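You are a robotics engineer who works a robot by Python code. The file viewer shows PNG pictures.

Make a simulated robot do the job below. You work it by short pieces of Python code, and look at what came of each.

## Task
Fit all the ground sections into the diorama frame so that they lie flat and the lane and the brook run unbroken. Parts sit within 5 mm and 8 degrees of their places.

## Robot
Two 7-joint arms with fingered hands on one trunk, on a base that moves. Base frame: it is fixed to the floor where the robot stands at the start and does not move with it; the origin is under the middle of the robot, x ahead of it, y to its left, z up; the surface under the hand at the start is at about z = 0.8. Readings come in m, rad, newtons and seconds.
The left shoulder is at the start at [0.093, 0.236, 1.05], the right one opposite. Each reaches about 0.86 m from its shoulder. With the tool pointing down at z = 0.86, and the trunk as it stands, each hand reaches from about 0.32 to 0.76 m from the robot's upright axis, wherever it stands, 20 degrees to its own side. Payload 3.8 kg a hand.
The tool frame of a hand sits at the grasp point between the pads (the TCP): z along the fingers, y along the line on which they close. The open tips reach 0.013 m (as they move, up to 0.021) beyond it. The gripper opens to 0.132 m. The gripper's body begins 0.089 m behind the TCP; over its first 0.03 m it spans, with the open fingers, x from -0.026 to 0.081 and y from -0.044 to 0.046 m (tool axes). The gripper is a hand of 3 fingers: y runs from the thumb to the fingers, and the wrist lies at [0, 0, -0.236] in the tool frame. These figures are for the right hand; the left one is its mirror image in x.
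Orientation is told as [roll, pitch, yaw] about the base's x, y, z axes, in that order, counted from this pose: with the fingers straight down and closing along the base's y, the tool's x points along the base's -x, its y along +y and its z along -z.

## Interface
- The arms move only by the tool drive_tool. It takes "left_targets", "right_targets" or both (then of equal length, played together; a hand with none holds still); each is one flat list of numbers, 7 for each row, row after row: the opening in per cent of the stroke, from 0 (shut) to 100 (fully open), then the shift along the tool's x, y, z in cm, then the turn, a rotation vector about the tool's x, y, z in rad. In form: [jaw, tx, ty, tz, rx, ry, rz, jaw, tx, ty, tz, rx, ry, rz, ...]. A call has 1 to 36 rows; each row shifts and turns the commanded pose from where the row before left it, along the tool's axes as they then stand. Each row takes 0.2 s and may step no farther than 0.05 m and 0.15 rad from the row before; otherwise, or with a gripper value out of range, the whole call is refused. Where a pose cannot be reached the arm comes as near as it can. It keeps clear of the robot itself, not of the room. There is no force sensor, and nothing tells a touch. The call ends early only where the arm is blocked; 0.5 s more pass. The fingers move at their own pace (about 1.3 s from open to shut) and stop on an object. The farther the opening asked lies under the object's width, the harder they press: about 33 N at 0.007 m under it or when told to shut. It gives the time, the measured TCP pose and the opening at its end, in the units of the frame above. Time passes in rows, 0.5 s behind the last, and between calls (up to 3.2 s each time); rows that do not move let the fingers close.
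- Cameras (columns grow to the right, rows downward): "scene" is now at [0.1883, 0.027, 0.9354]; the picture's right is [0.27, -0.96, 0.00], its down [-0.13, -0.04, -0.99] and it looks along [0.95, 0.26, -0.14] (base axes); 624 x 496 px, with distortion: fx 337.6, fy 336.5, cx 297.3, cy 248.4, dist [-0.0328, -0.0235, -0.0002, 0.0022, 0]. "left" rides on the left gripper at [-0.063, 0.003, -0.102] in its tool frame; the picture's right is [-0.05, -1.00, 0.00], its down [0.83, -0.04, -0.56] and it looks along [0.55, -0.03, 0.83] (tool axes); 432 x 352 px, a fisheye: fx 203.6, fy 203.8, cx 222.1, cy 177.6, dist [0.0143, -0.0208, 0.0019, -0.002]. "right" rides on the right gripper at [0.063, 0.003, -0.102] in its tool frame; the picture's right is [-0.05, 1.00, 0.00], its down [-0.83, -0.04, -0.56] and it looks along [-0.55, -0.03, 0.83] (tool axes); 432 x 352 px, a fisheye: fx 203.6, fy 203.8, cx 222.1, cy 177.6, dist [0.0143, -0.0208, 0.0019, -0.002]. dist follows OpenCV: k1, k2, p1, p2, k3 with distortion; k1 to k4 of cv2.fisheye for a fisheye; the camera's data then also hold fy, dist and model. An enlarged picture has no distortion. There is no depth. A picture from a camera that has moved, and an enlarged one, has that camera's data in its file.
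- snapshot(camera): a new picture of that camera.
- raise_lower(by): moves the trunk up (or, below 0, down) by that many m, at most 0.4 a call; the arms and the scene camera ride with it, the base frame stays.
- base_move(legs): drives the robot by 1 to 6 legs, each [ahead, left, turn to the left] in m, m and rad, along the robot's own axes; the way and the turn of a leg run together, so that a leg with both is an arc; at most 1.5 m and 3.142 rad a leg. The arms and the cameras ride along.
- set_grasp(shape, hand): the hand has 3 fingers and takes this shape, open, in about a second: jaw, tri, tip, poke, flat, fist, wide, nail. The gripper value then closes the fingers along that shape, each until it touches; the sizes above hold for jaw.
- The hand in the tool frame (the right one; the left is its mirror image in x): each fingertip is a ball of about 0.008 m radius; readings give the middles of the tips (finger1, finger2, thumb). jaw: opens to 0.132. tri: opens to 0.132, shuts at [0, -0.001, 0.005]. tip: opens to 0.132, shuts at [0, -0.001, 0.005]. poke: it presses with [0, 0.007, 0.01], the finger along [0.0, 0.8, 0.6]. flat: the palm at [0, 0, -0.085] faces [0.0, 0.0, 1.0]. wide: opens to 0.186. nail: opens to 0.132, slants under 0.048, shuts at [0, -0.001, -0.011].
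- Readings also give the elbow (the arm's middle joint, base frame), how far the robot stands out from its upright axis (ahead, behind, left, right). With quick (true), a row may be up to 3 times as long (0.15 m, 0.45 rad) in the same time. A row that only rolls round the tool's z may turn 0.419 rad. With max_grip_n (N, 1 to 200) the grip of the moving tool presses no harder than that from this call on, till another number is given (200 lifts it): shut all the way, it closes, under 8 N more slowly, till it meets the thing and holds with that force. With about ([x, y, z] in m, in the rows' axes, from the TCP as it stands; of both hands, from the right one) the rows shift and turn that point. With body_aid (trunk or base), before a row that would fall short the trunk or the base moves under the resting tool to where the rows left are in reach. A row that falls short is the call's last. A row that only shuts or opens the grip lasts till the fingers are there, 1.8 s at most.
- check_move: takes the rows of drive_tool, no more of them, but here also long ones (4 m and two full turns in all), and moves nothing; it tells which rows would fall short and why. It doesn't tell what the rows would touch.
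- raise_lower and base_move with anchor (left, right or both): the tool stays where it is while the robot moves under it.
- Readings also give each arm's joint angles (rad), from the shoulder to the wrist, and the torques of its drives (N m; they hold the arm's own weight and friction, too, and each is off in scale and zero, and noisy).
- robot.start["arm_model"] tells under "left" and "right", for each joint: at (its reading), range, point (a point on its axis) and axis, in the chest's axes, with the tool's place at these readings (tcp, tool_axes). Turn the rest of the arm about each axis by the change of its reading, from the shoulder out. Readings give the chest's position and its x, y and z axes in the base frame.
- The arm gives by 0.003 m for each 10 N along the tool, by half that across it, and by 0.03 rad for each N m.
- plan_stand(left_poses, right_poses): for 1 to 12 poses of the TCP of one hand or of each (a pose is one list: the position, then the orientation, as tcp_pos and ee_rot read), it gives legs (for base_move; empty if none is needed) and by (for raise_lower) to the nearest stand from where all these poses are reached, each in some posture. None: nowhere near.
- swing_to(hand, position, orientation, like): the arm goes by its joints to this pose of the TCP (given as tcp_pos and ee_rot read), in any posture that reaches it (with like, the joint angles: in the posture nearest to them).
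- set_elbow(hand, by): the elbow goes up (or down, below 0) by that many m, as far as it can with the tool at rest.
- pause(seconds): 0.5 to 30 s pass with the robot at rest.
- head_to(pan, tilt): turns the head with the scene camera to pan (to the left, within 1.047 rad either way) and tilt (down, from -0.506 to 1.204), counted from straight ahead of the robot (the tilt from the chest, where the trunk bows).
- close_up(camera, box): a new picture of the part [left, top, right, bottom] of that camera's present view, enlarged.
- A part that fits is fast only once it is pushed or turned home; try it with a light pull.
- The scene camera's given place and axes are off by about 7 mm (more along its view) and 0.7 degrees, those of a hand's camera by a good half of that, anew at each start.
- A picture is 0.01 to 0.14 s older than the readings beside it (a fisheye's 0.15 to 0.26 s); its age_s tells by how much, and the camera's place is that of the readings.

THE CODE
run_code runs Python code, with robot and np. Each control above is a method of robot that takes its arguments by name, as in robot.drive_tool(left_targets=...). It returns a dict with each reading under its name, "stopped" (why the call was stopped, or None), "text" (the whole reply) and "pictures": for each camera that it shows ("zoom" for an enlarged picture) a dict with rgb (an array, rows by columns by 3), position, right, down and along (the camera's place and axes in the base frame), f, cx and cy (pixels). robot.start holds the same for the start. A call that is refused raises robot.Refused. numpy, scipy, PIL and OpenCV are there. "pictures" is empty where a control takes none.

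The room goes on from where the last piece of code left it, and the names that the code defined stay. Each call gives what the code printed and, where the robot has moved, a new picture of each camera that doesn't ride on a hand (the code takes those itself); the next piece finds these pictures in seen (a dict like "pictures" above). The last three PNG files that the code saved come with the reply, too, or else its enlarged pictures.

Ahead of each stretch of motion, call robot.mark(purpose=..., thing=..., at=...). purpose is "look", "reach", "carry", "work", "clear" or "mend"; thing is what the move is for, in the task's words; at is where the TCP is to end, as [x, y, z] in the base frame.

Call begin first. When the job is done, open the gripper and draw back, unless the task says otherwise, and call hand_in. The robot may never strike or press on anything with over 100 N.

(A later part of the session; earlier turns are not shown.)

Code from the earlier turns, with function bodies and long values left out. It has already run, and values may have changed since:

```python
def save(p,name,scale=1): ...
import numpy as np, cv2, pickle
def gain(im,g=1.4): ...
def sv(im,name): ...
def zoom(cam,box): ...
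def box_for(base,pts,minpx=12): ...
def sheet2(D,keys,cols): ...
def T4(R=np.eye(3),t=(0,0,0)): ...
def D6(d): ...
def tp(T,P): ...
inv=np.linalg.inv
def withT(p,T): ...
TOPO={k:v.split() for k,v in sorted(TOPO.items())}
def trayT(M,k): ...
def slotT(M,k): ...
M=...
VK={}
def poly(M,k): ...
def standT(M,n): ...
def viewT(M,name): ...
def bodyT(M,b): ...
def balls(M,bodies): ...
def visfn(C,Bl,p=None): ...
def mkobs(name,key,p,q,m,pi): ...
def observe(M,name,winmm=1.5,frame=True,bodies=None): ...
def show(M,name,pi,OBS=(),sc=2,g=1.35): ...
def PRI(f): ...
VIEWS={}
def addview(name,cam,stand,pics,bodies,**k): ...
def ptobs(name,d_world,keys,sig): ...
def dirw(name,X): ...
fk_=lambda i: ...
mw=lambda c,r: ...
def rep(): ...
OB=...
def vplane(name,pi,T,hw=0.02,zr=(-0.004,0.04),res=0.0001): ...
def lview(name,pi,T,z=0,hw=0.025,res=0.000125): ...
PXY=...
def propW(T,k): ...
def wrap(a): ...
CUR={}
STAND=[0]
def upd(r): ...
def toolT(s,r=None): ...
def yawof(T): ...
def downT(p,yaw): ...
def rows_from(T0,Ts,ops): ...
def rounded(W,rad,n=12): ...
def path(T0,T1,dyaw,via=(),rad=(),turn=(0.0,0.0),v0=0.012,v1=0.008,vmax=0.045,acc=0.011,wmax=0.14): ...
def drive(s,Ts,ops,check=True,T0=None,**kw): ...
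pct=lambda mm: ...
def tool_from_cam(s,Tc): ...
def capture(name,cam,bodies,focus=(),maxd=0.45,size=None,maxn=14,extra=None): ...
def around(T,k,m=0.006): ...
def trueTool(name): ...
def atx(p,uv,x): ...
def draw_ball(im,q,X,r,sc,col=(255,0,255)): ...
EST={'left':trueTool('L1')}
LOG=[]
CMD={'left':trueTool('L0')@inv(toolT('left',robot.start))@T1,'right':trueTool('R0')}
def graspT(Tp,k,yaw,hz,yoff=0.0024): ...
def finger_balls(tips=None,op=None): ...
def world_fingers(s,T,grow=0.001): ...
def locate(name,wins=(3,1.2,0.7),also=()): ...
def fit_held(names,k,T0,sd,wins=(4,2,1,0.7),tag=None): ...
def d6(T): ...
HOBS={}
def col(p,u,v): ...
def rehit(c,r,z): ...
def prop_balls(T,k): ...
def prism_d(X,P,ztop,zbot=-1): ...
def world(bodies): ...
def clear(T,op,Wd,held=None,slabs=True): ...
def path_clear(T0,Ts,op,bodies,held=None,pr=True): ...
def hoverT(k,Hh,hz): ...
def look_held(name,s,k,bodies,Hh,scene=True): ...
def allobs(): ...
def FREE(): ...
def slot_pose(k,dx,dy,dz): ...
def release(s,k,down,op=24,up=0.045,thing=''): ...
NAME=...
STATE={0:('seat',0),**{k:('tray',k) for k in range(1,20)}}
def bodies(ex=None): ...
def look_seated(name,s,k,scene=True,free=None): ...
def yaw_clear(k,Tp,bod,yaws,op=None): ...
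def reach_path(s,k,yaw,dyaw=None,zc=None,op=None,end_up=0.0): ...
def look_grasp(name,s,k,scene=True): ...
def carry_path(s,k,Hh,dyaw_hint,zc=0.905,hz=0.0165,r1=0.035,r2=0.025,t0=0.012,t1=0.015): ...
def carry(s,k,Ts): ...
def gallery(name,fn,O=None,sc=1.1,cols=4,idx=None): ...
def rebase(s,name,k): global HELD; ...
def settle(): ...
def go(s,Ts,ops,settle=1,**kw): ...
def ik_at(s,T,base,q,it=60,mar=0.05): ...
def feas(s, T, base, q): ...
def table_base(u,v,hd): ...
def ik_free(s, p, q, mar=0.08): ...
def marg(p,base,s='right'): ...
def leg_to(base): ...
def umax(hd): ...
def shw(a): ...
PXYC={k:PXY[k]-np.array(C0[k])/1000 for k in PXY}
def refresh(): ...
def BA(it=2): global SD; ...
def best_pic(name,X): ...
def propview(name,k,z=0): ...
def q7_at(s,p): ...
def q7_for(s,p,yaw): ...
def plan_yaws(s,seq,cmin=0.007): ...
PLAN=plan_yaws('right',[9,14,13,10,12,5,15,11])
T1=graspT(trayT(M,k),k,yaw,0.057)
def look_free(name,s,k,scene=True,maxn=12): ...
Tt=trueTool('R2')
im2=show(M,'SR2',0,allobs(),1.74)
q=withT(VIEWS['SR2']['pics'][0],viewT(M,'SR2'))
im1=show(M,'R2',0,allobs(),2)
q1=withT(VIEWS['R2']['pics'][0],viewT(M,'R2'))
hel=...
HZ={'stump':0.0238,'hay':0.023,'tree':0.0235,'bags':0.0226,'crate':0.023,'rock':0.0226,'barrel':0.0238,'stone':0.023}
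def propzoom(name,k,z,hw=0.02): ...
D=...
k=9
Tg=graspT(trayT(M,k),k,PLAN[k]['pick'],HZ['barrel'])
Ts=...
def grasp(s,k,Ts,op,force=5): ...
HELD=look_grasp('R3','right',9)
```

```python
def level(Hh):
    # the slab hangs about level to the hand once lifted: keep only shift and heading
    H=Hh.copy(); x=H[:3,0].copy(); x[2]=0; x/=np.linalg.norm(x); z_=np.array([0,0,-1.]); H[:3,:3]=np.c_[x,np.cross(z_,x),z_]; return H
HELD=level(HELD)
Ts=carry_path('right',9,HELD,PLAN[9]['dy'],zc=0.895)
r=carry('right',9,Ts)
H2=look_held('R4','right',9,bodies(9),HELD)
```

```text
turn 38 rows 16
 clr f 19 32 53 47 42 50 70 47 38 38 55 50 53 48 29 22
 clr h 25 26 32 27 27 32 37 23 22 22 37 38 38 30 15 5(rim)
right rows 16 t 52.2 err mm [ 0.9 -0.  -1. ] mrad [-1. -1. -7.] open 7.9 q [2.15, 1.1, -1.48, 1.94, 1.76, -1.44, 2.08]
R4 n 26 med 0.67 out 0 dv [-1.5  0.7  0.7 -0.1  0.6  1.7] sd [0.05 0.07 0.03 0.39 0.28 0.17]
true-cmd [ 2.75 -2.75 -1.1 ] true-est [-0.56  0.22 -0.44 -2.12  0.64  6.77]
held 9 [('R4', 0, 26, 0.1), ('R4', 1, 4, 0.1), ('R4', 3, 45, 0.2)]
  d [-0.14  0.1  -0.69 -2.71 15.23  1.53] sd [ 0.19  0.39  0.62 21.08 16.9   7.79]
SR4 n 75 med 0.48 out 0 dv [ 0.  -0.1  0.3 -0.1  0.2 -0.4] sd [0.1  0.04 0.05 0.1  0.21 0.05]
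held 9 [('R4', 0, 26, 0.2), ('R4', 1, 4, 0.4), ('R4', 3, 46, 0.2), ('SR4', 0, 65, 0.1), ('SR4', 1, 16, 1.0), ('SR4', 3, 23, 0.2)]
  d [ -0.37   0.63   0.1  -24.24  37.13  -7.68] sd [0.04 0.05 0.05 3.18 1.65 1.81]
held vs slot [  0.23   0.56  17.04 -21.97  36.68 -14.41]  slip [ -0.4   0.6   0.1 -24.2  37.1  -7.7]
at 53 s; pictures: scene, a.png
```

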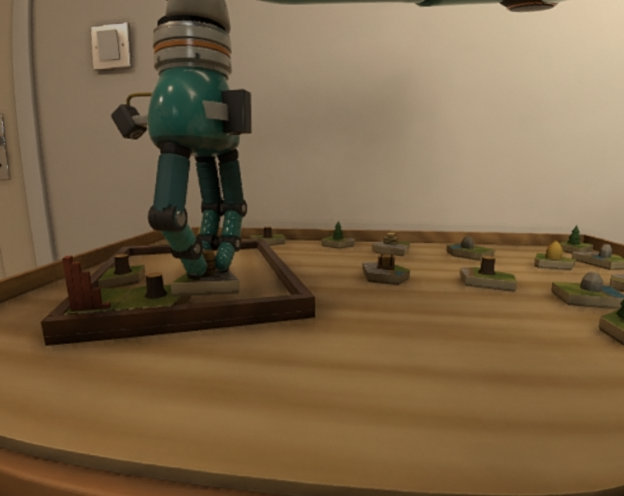

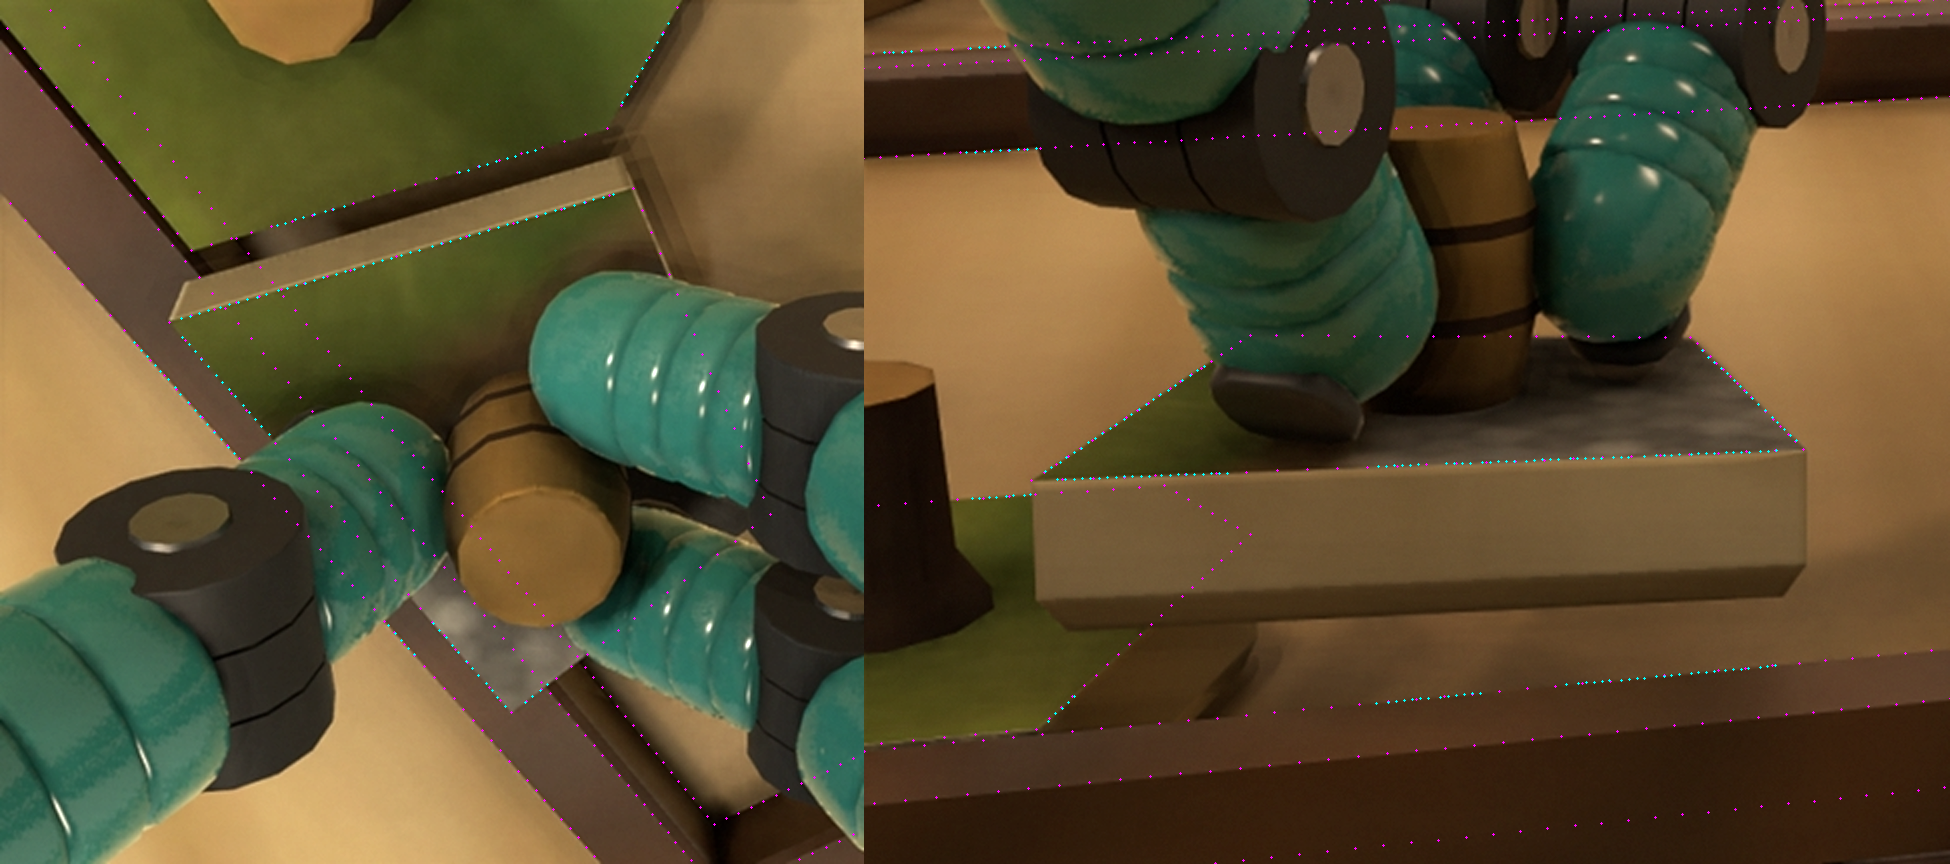

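```python
def lower(s,k,name,dx=0.0,dy=0.0,zs=(0.0148,0.0125,0.010,0.0068,0.0035,0.0012,0.0003),end=None):
    rebase(s,name,k); end=(dx,dy) if end is None else end
    Ts=[slot_pose(k,*(np.array([dx,dy])+(np.array(end)-[dx,dy])*np.clip((0.009-z_)/0.008,0,1)),z_) for z_ in zs]
    robot.mark(purpose='carry',thing=NAME[k],at=[float(x) for x in Ts[-1][:3,3]]); return go(s,Ts,0)
r=lower('right',9,'R4')
H2=look_held('R5','right',9,bodies(9),HELD)
```

```text
held vs slot [  0.23   0.56  17.04 -21.97  36.68 -14.41]
right rows 7 t 54.4 err mm [-1.2  2.3  1.7] mrad [0. 7. 3.] open 7.9 q [2.14, 1.06, -1.5, 1.95, 1.72, -1.44, 2.1]
R5 n 24 med 0.70 out 5 dv [-1.9  1.6  1.4 -1.3  0.3  0.9] sd [0.05 0.07 0.03 0.4  0.28 0.19]
true-cmd [ 1.49 -1.47  0.66] true-est [ 1.45 -1.01 -1.83  5.78  2.83 -2.82]
held 9 [('R5', 0, 18, 0.2), ('R5', 1, 5, 0.1), ('R5', 2, 4, 1.1), ('R5', 3, 45, 0.0)]
  d [-0.01  0.08  0.49 -6.51 -1.84  0.29] sd [ 0.17  0.13  0.4  15.28  5.59  4.36]
SR5 n 75 med 0.54 out 0 dv [ 0.1 -0.1  0.3  0.1 -0.1 -0.4] sd [0.09 0.04 0.05 0.1  0.19 0.05]
held 9 [('R5', 0, 16, 0.2), ('R5', 1, 5, 0.5), ('R5', 3, 45, 0.5), ('SR5', 1, 14, 0.4)]
  d [  0.19  -0.25  -0.12 -10.49 -11.6    2.03] sd [ 0.21  0.37  0.56 18.01 16.67  8.01]
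held vs slot [ -1.75  -0.5    1.92 -14.12  -6.31   4.9 ]  slip [  0.2  -0.2  -0.1 -10.5 -11.6   2. ]
at 55 s; pictures: scene, a.png
```

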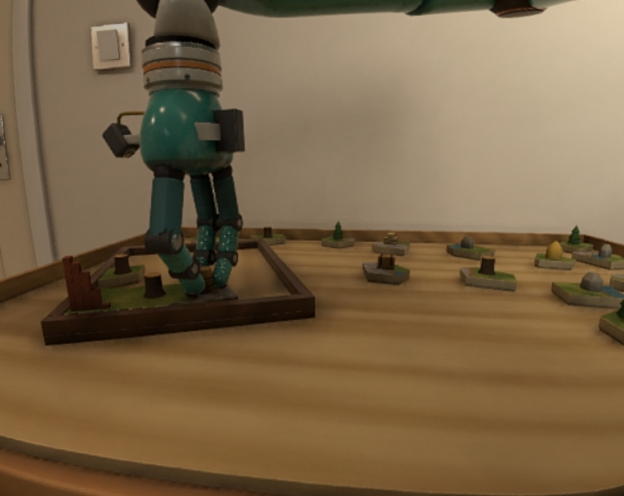

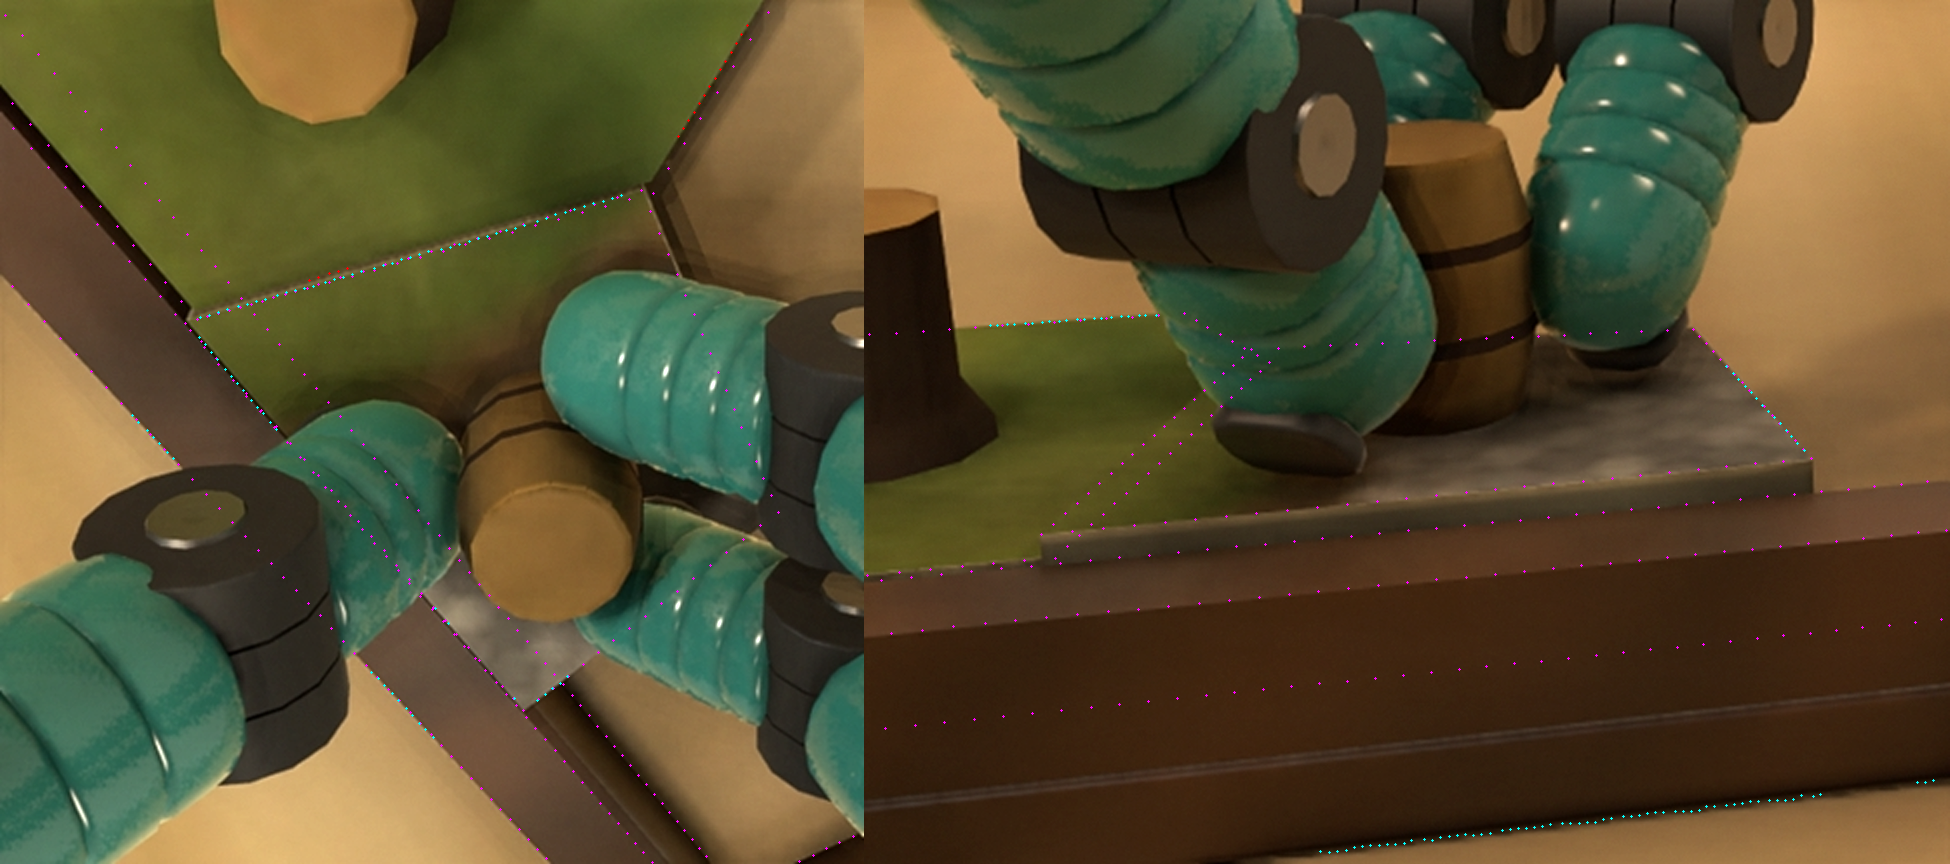

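```python
HOBS.pop('R5'); OB['R5']=[o for o in OB['R5'] if o['key'][0]!=('seat',1)]; OB['SR5']=[o for o in OB['SR5'] if o['key'][0]!=('seat',1)]
EP={}
def new_epoch(k):
    # the section may have been nudged: give it a fresh pose from now on
    b=STATE[k]; old=M['s_%d'%k] if b[0]=='seat' else M['s2_%d_%d'%b[1:]]; EP[k]=EP.get(k,0)+1; M['s2_%d_%d'%(k,EP[k])]=old.copy(); STATE[k]=('seat2',k,EP[k])
new_epoch(1)
EST['right']=trueTool('R5'); print((d6(inv(slotT(M,9))@EST['right']@HELD)*1000).round(2))
Ts=[slot_pose(9,-0.0002,0.0,z_) for z_ in (0.001,0.0001)]
r=go('right',Ts,0)
def quick_held(name,s,k):
    Tt=standT(M,STAND[0])@toolT(s); Th=Tt@HELD
    capture(name,s,bodies(k),focus=[around(Th,k,0.008)],extra=world_fingers(s,Tt)); v=VIEWS[name]
    near=[b for b in bodies(k) if b[0]!='tray' and b[1]!=0]
    v['bodies']=[b for b in v['bodies'] if b not in near]; P=tp(Th,poly(M,k)); c=P.mean(0)
    v['extra']=np.vstack([v['extra'],[[*(c+(p_-c)*t_-[0,0,0.004]),0.008] for p_ in np.vstack([P,(P+np.roll(P,-1,0))/2]) for t_ in (0.4,0.87)]]+[prop_balls(bodyT(M,b),b[1]) for b in near])
    locate(name,wins=(2.5,1,0.7)); Tt=trueTool(name); print('true-est',(d6(inv(EST[s])@Tt)*1000).round(2)); LOG.append((name,s,CMD[s].copy(),Tt.copy(),toolT(s))); EST[s]=Tt
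    v['extra']=world_fingers(s,Tt); Th=fit_held([name],k,Tt@HELD,[.001,.001,.0004,.012,.012,.03],wins=(1.5,1,0.7)); O=HOBS.pop(name)
    print('held vs slot',(d6(inv(slotT(M,k))@Th)*1000).round(2),' slip',(d6(inv(HELD)@inv(Tt)@Th)*1000).round(1))
    bs=robot.snapshot(camera='scene')['pictures']['scene']; z=zoom('scene',box_for(bs,around(Th,k,0.015)))
    v['bodies']=v['bodies']+near
    sv(np.hstack([show(M,name,0,O+OB[name],2),gain(cv2.resize(z['rgb'],None,fx=1.74,fy=1.74),1.5)[:864]]),'a.png')
quick_held('R6','right',9)
```

```text
[-1.95 -0.25  2.04 -3.65  5.3   2.82]
right rows 2 t 55.5 err mm [1.  0.8 0.3] mrad [ 5. -2.  4.] open 7.9 q [2.14, 1.07, -1.51, 1.96, 1.71, -1.44, 2.11]
R6 n 18 med 0.66 out 0 dv [-0.9 -0.2  0.1 -0.7  1.5  1.4] sd [0.05 0.07 0.03 0.43 0.28 0.19]
true-est [-0.05  0.36  0.04 -2.65  5.33 -2.25]
held 9 [('R6', 0, 27, 0.2), ('R6', 1, 4, 0.2), ('R6', 3, 45, 0.6)]
  d [ -0.08  -0.09   0.34  -1.5  -11.19   2.21] sd [ 0.12  0.16  0.32 10.05  7.2   3.62]
held vs slot [-0.12  0.32  0.4   3.42 -8.01  4.7 ]  slip [ -0.1  -0.1   0.3  -1.5 -11.2   2.2]
at 56 s; pictures: scene, a.png
```

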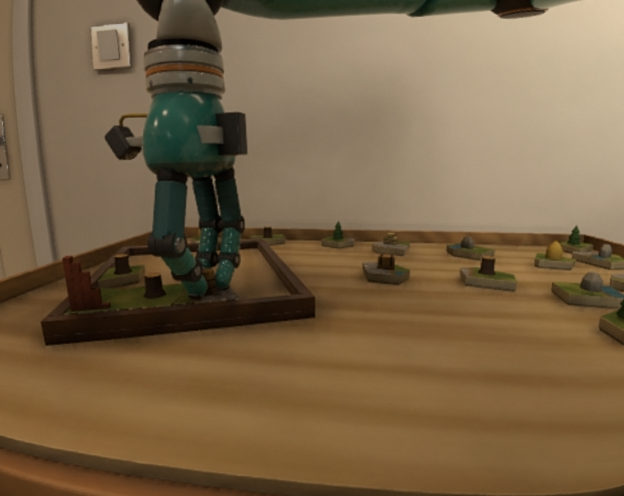

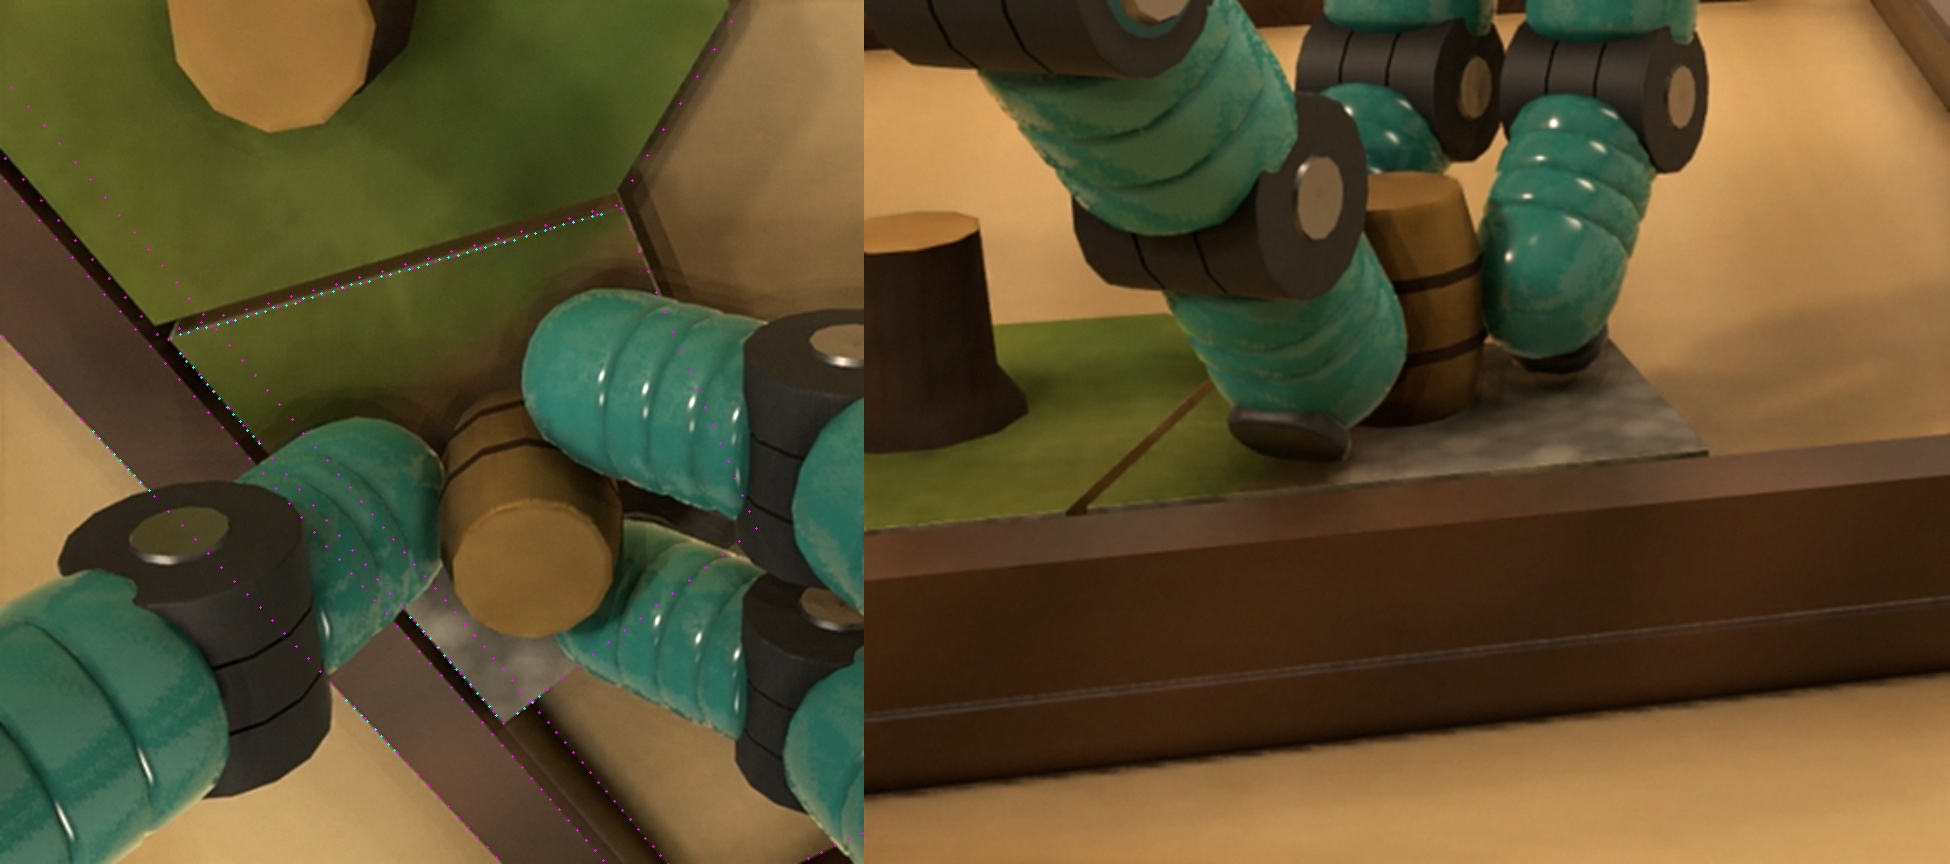

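```python
r=release('right',9,0.0002,op=22,up=0.048,thing=NAME[9])
look_seated('R7','right',9,free=[9,1]); BA(1)
```

```text
right rows 6 t 58.5 err mm [ 0.4 -1.3 -0.3] mrad [-1. -1.  1.] open 21.9 q [2.24, 1.1, -1.48, 1.94, 1.81, -1.51, 2.08]
R7 46 dv [-1.6  1.1  0.8 -1.2  0.5  0.8] true-cmd [ 1.76 -3.13  0.29] true-est [-1.3  -0.38  0.35 -0.35 -0.96 -0.85]
s_9 [-0.13 -0.43  2.67] sd [0.05 0.04 2.25]
s2_1_1 [-0.77  0.02  1.72] sd [0.04 0.03 1.99]
out []
obs 2262 med 0.38 out 9
at 59 s; pictures: scene, a.png
```

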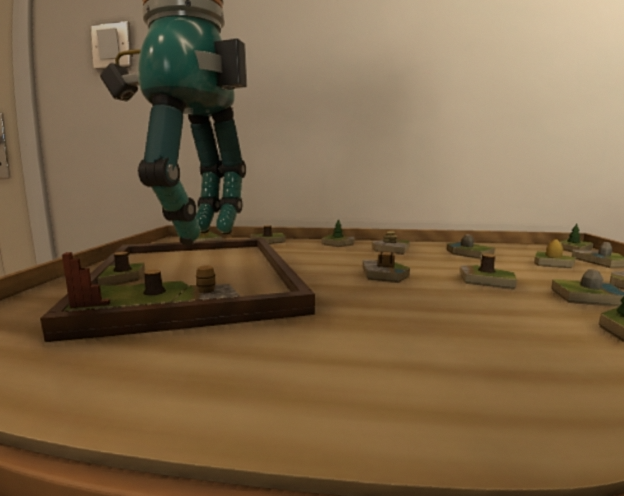

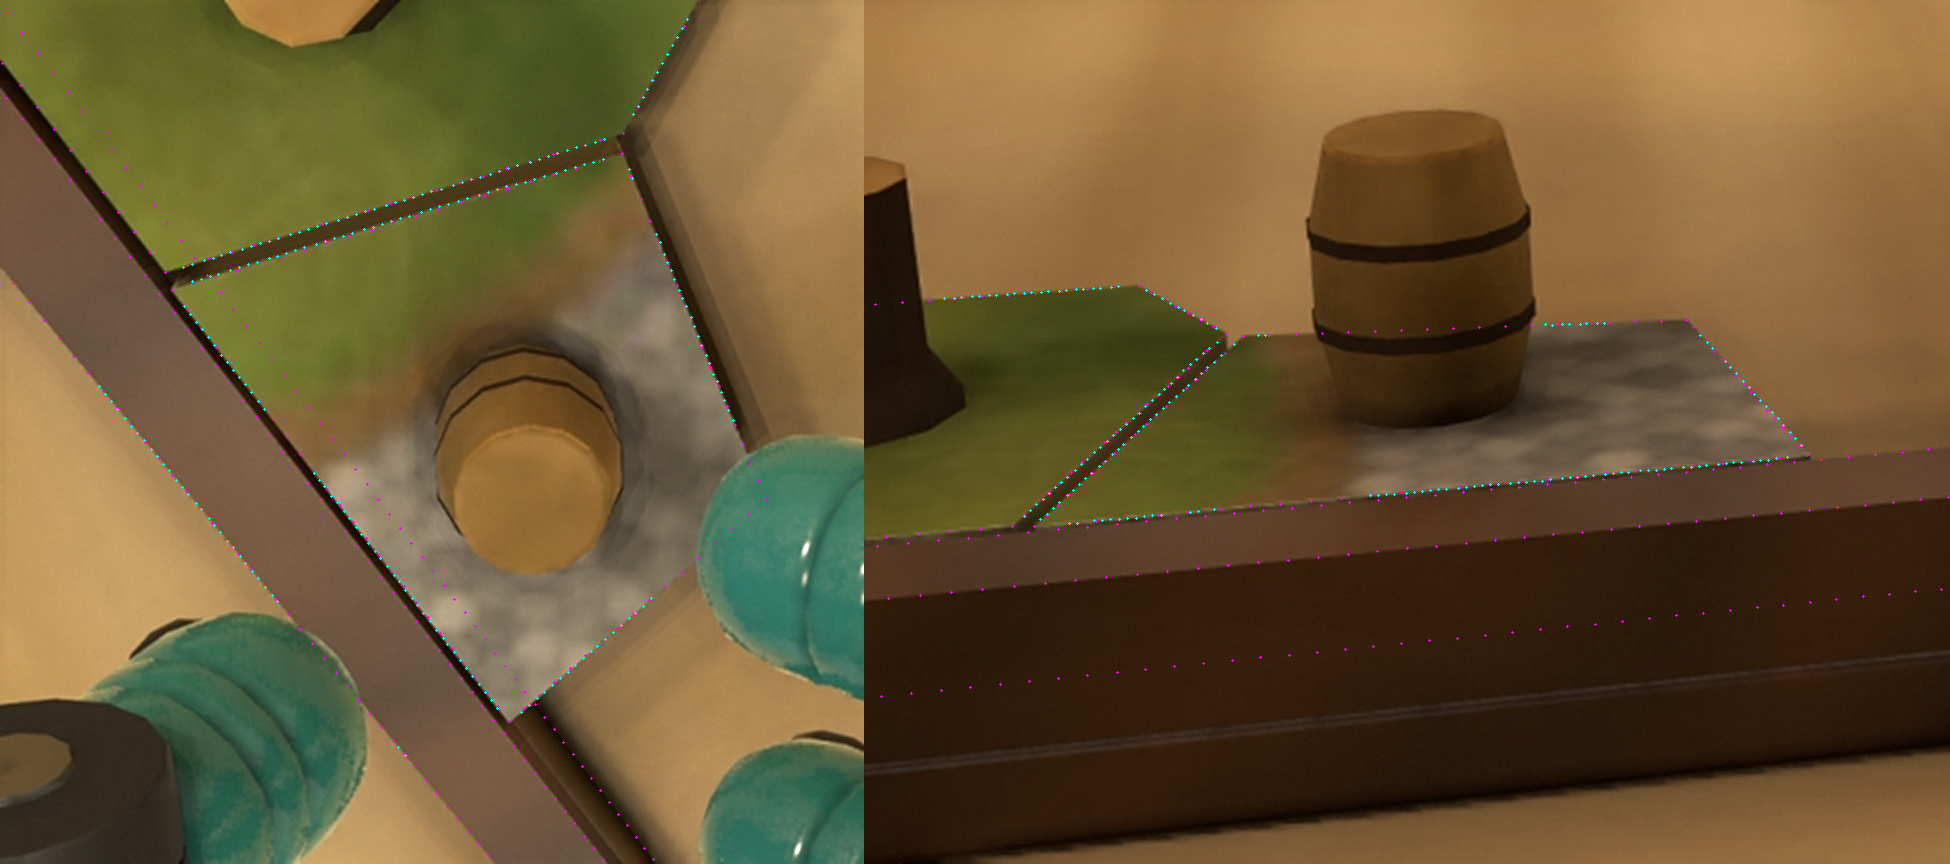

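```python
def graspT(Tp,k,yaw,hz,yoff=0.0014):
    T=downT(propW(Tp,k)+[0,0,hz],yaw); T[:3,3]-=T[:3,1]*yoff; return T
def dy_to(s,p,yaw,q7):
    # world turn that brings joint 7 to the planned value
    q,y0,_=q7_at(s,p); sg=-1 if s=='right' else 1; qc,yc,_=q7_at(s,EST[s][:3,3])
    est=(y0+sg*(q7-q[6]))-(yc+sg*(CUR[s+'_joint angles'][6]-qc[6])); return est+wrap(yaw-yawof(EST[s])-est)
def pick(s,k,name,last,zc=None,scene=True,force=5,run=True):
    global HELD
    EST[s]=trueTool(last); p=propW(bodyT(M,STATE[k]),k)+[0,0,0.022]; dy=dy_to(s,p,PLAN[k]['pick'],PLAN[k]['qa'])
    Ts,op=reach_path(s,k,PLAN[k]['pick'],dyaw=dy,zc=zc); print('turn %.0f rows %d'%(np.degrees(dy),len(Ts)))
    res=path_clear(EST[s],Ts,op/1000,bodies(k),pr=False); m=min(x['f'][0] for x in res)
    if m<0.004 or not run: print('not run',m); return
    grasp(s,k,Ts,op,force); HELD=look_grasp(name,s,k,scene=scene)
pick('right',14,'R8','R7')
```

```text
clr f 29 32 49 50 56 47 49 65 55 42 38
turn -52 rows 11
right rows 13 t 62.8 err mm [-1.9  2.1  0.9] mrad [-7. -2.  1.] open 2.7 q [1.95, 1.96, -1.57, 2.08, 1.76, -1.34, 2.2]
R8 n 32 med 0.90 out 1 dv [ 0.1 -0.5 -0.6  2.3  1.1 -0.5] sd [0.04 0.03 0.02 0.15 0.18 0.13]
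true-cmd [ 2.1  -0.6  -0.02] true-est [ 0.15 -1.2  -1.19 -6.69 -1.69 -3.46]
SR8 n 76 med 0.58 out 0 dv [-0.2 -0.1  0.5 -0.1  0.8 -0. ] sd [0.08 0.04 0.06 0.09 0.17 0.05]
held 14 [('R8', 0, 17, 0.5), ('R8', 1, 3, 0.3), ('R8', 2, 8, 0.2), ('R8', 3, 16, 0.2), ('R8', 4, 37, 1.0)]
  d [ -0.33   0.5    0.39  -8.41  10.23 -14.53] sd [0.08 0.08 0.26 7.6  8.26 1.92]
held 14 [('R8', 0, 17, 0.4), ('R8', 1, 3, 0.3), ('R8', 2, 8, 0.6), ('R8', 3, 16, 0.5), ('R8', 4, 37, 1.2), ('SR8', 0, 72, 0.4), ('SR8', 1, 11, 1.4), ('SR8', 2, 14, 0.2), ('SR8', 4, 12, 0.2)]
  d [ 0.05 -0.06 -0.22 -0.11 -3.5  -1.32] sd [0.04 0.03 0.06 2.49 2.16 1.61]
moved on the tray [ -0.3   0.4   0.2  -8.6   6.7 -15.8] prop in tool [ 0.4  2.7 24.8] tilt in tool [-1. 18.] tips [[0.0115, 0.0113, 0.0055], [-0.0116, 0.0101, 0.0062], [0.0005, -0.0108, 0.0046]]
at 63 s; pictures: scene, a.png
```

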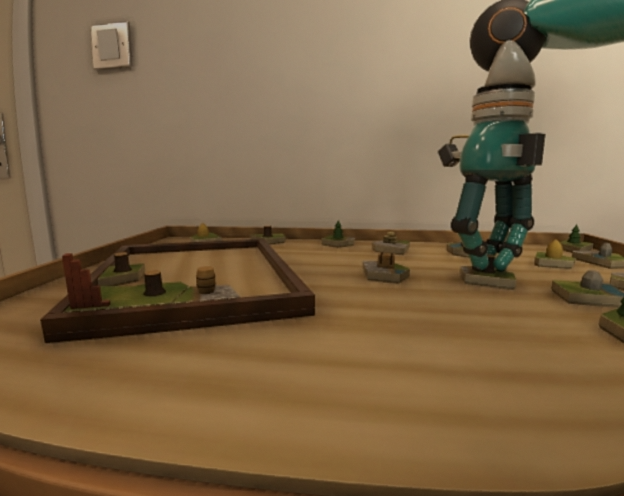

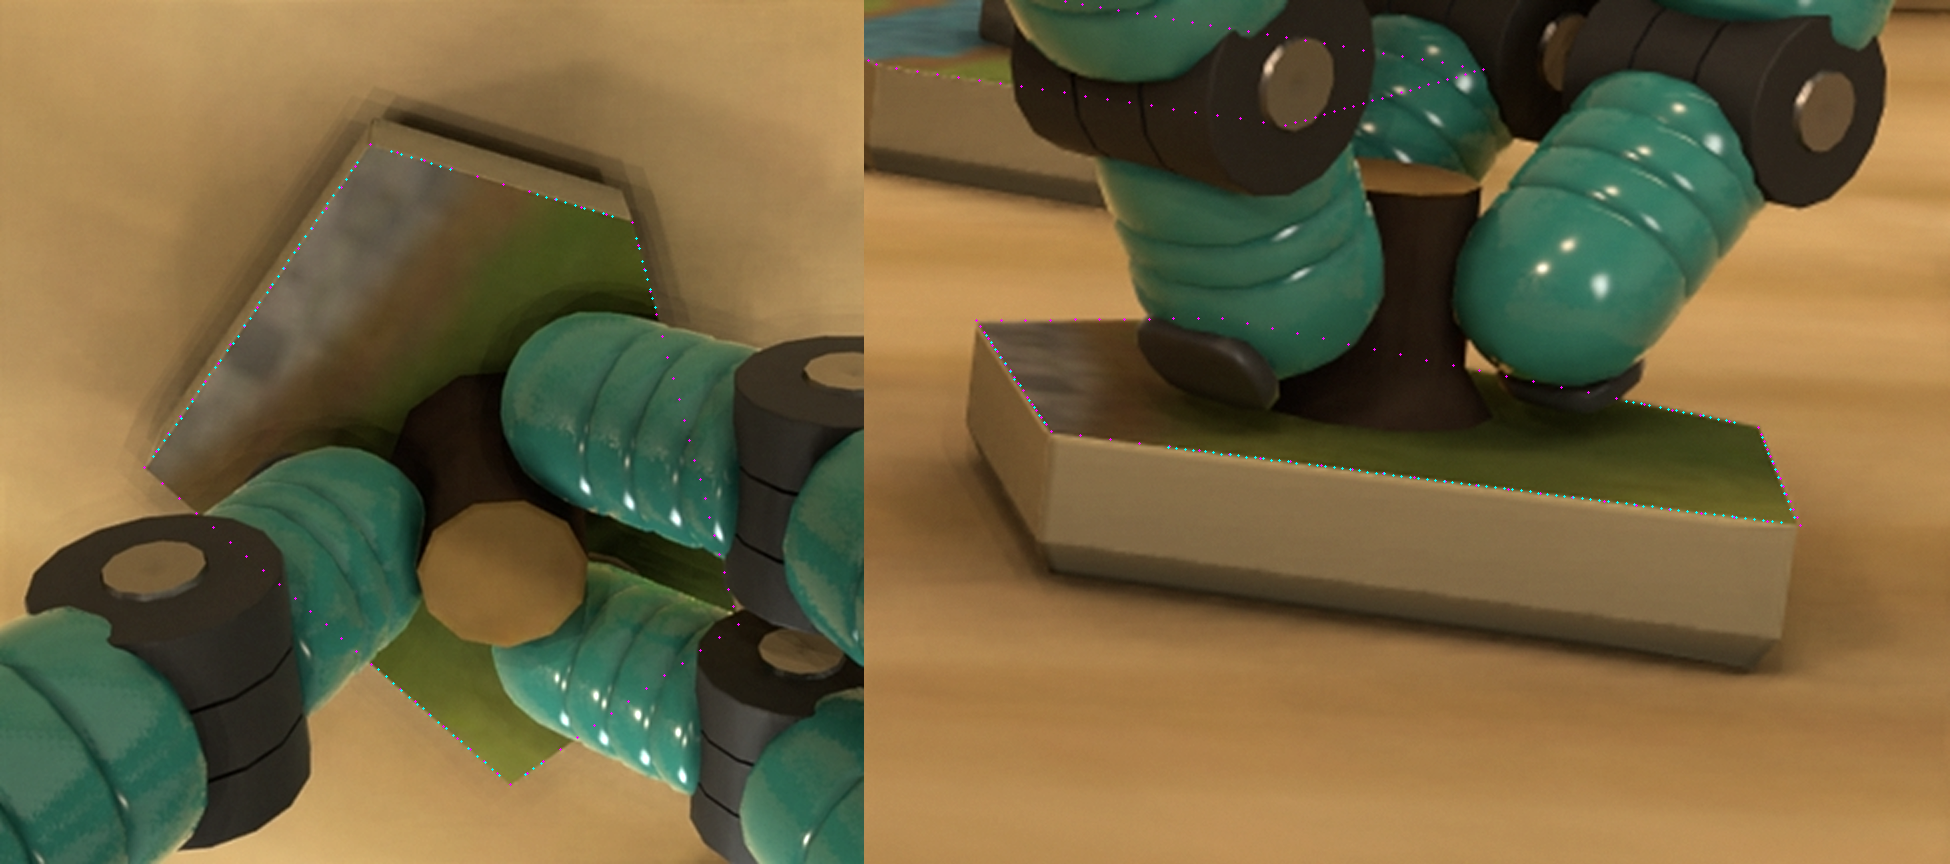

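```python
def bring(s,k,name,zc=0.897,hz=0.0165,scene=True,**kw):
    global HELD
    Ts=carry_path(s,k,HELD,PLAN[k]['dy'],zc=zc,hz=hz,**kw)
    res=path_clear(EST[s],Ts,0.008,bodies(k),(k,HELD),pr=False); m=min(min(x['f'][0] for x in res),min(x['h'][0] for x in res[:-1])+0.001)
    if m<0.005: print('not run',m); return
    carry(s,k,Ts); look_held(name,s,k,bodies(k),HELD,scene=scene)
bring('right',14,'R9',zc=0.89)
```

```text
turn 42 rows 11
 clr f 42 51 70 56 46 48 54 48 43 33 25
 clr h 34 36 49 27 26 28 32 31 25 13 5(rim)
right rows 11 t 65.4 err mm [-0.2 -0.5 -0. ] mrad [-2.  4. -7.] open 2.8 q [2.14, 1.25, -1.49, 2.03, 1.76, -1.44, 2.17]
R9 n 42 med 0.73 out 0 dv [ 0.8 -0.2 -1.8 -1.2  0.4 -0.2] sd [0.04 0.02 0.03 0.12 0.17 0.13]
true-cmd [ 1.87 -1.6   0.18] true-est [ 0.04  1.02 -0.53  2.86 -1.91  7.65]
held 14 [('R9', 0, 15, 0.5), ('R9', 1, 3, 0.3), ('R9', 2, 9, 0.6), ('R9', 3, 16, 0.4), ('R9', 4, 36, 1.7)]
  d [ -0.37   0.07   0.53 -10.06  16.99 -28.82] sd [0.1  0.07 0.29 8.17 9.17 1.91]
SR9 n 68 med 0.48 out 0 dv [-0.2 -0.2  0.4 -0.3  0.7  0.1] sd [0.09 0.04 0.06 0.1  0.2  0.05]
held 14 [('R9', 0, 15, 0.6), ('R9', 2, 9, 0.4), ('R9', 3, 16, 0.4), ('R9', 4, 36, 2.3), ('SR9', 0, 84, 0.6), ('SR9', 1, 14, 0.4), ('SR9', 2, 11, 0.6), ('SR9', 3, 11, 0.7), ('SR9', 4, 17, 1.9)]
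  d [ -0.28   0.04   0.39 -12.58  14.5  -28.13] sd [0.03 0.03 0.03 1.62 1.32 1.66]
held vs slot [  0.32   0.74  17.44 -15.86  14.93 -35.83]  slip [ -0.3   0.    0.4 -12.6  14.5 -28.1]
at 66 s; pictures: scene, a.png
```

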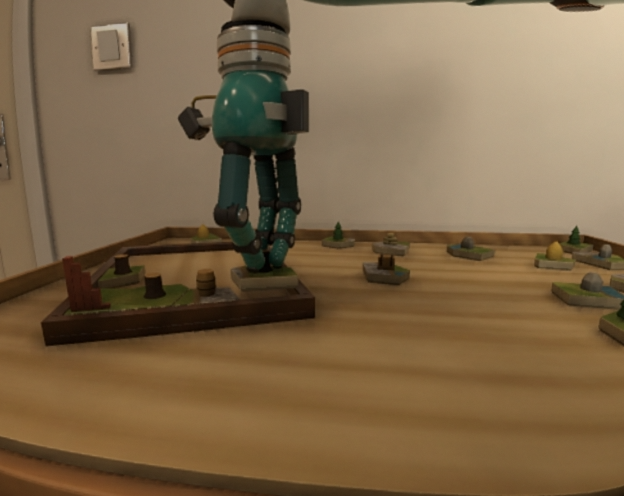

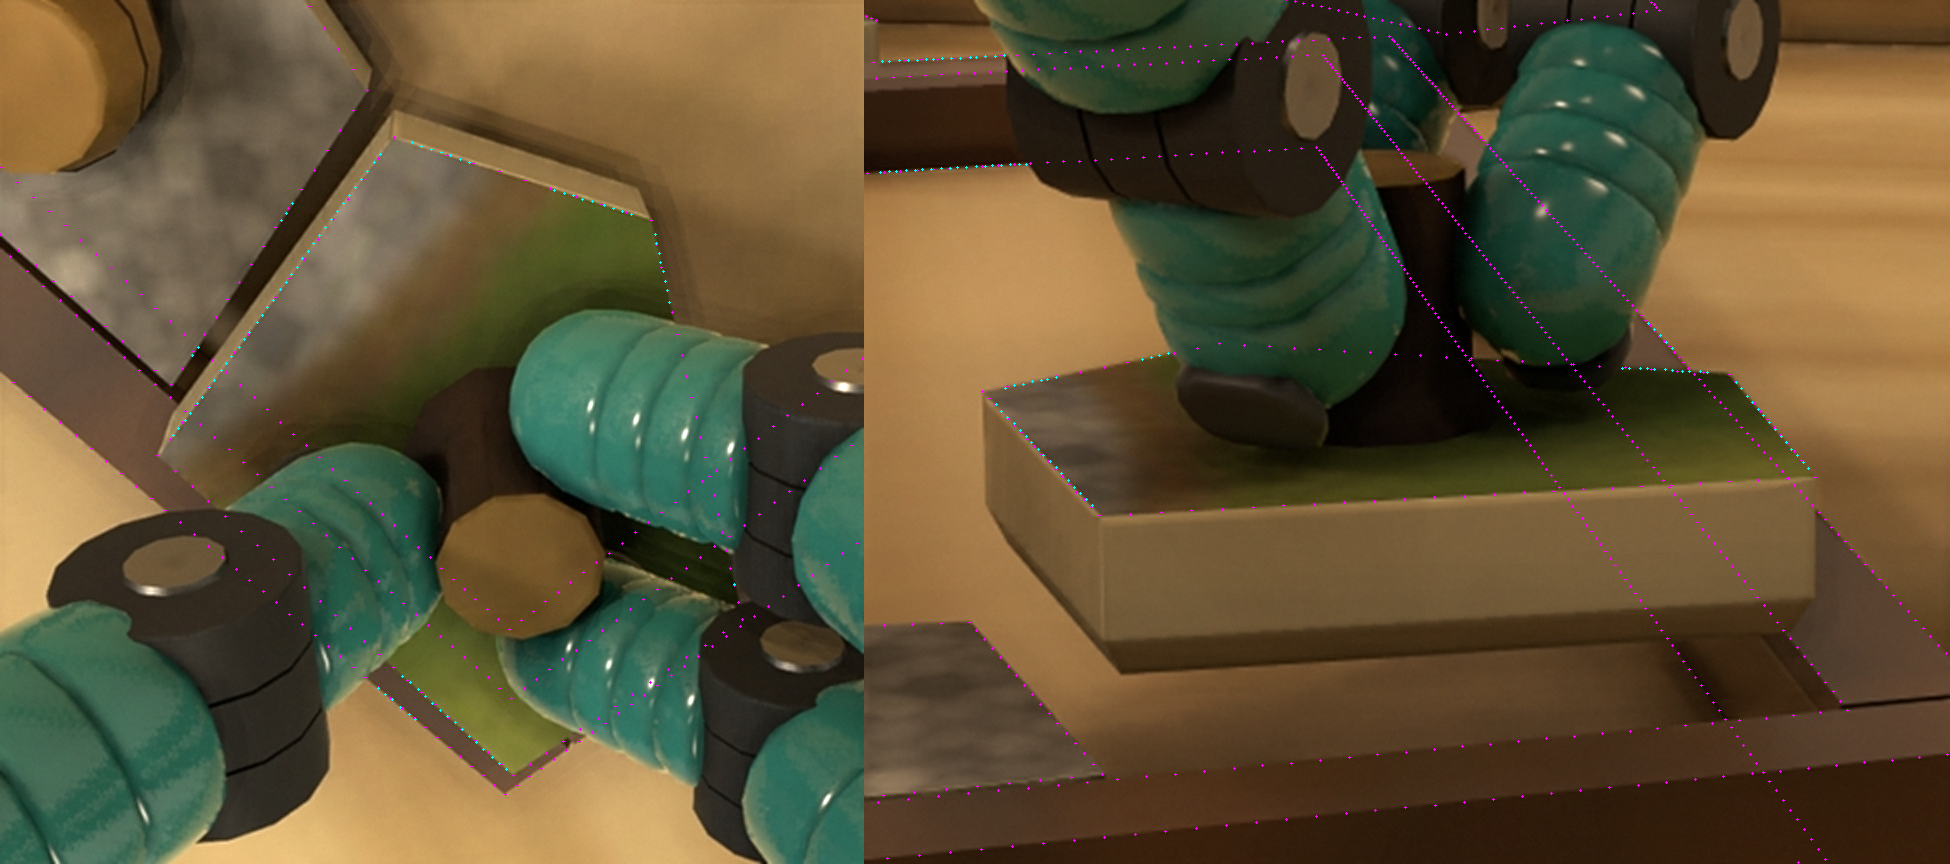

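```python
def neighbours(k): return sorted({j for n in TOPO[k] for j in VK[n] if j!=k and j!=0 and STATE[j][0]!='tray'})
def lower2(s,k,name,out,dx=0.0,dy=0.0,end=(0,0),zs=(0.0152,0.013,0.0105,0.0075,0.004,0.0015,0.0004)):
    lower(s,k,name,dx,dy,zs,end)
    for j in neighbours(k): new_epoch(j)
    quick_held(out,s,k)
lower2('right',14,'R9','R10',dx=-0.0001,dy=0.0005,end=(-0.0001,0.0002))
```

```text
held vs slot [  0.32   0.74  17.44 -15.86  14.93 -35.83]
right rows 7 t 67.8 err mm [0.7 0.5 0.2] mrad [ 3. -1.  1.] open 2.8 q [2.1, 1.23, -1.52, 2.05, 1.7, -1.41, 2.17]
R10 n 25 med 0.60 out 0 dv [-1.3 -0.4 -0.  -0.  -1.4 -0.6] sd [0.05 0.05 0.1  0.39 0.35 0.15]
true-est [ 0.63  0.43 -0.29 -2.46  3.75 -1.4 ]
held 14 [('R10', 0, 28, 0.6), ('R10', 1, 6, 0.4), ('R10', 2, 6, 0.7), ('R10', 3, 16, 1.1), ('R10', 4, 36, 1.8)]
  d [-0.21  0.11  0.48  3.72  5.66 -0.52] sd [0.08 0.05 0.22 6.33 5.84 1.35]
held vs slot [-0.59  1.14  1.18  7.91  7.09  1.04]  slip [-0.2  0.1  0.5  3.7  5.7 -0.5]
at 68 s; pictures: scene, a.png
```

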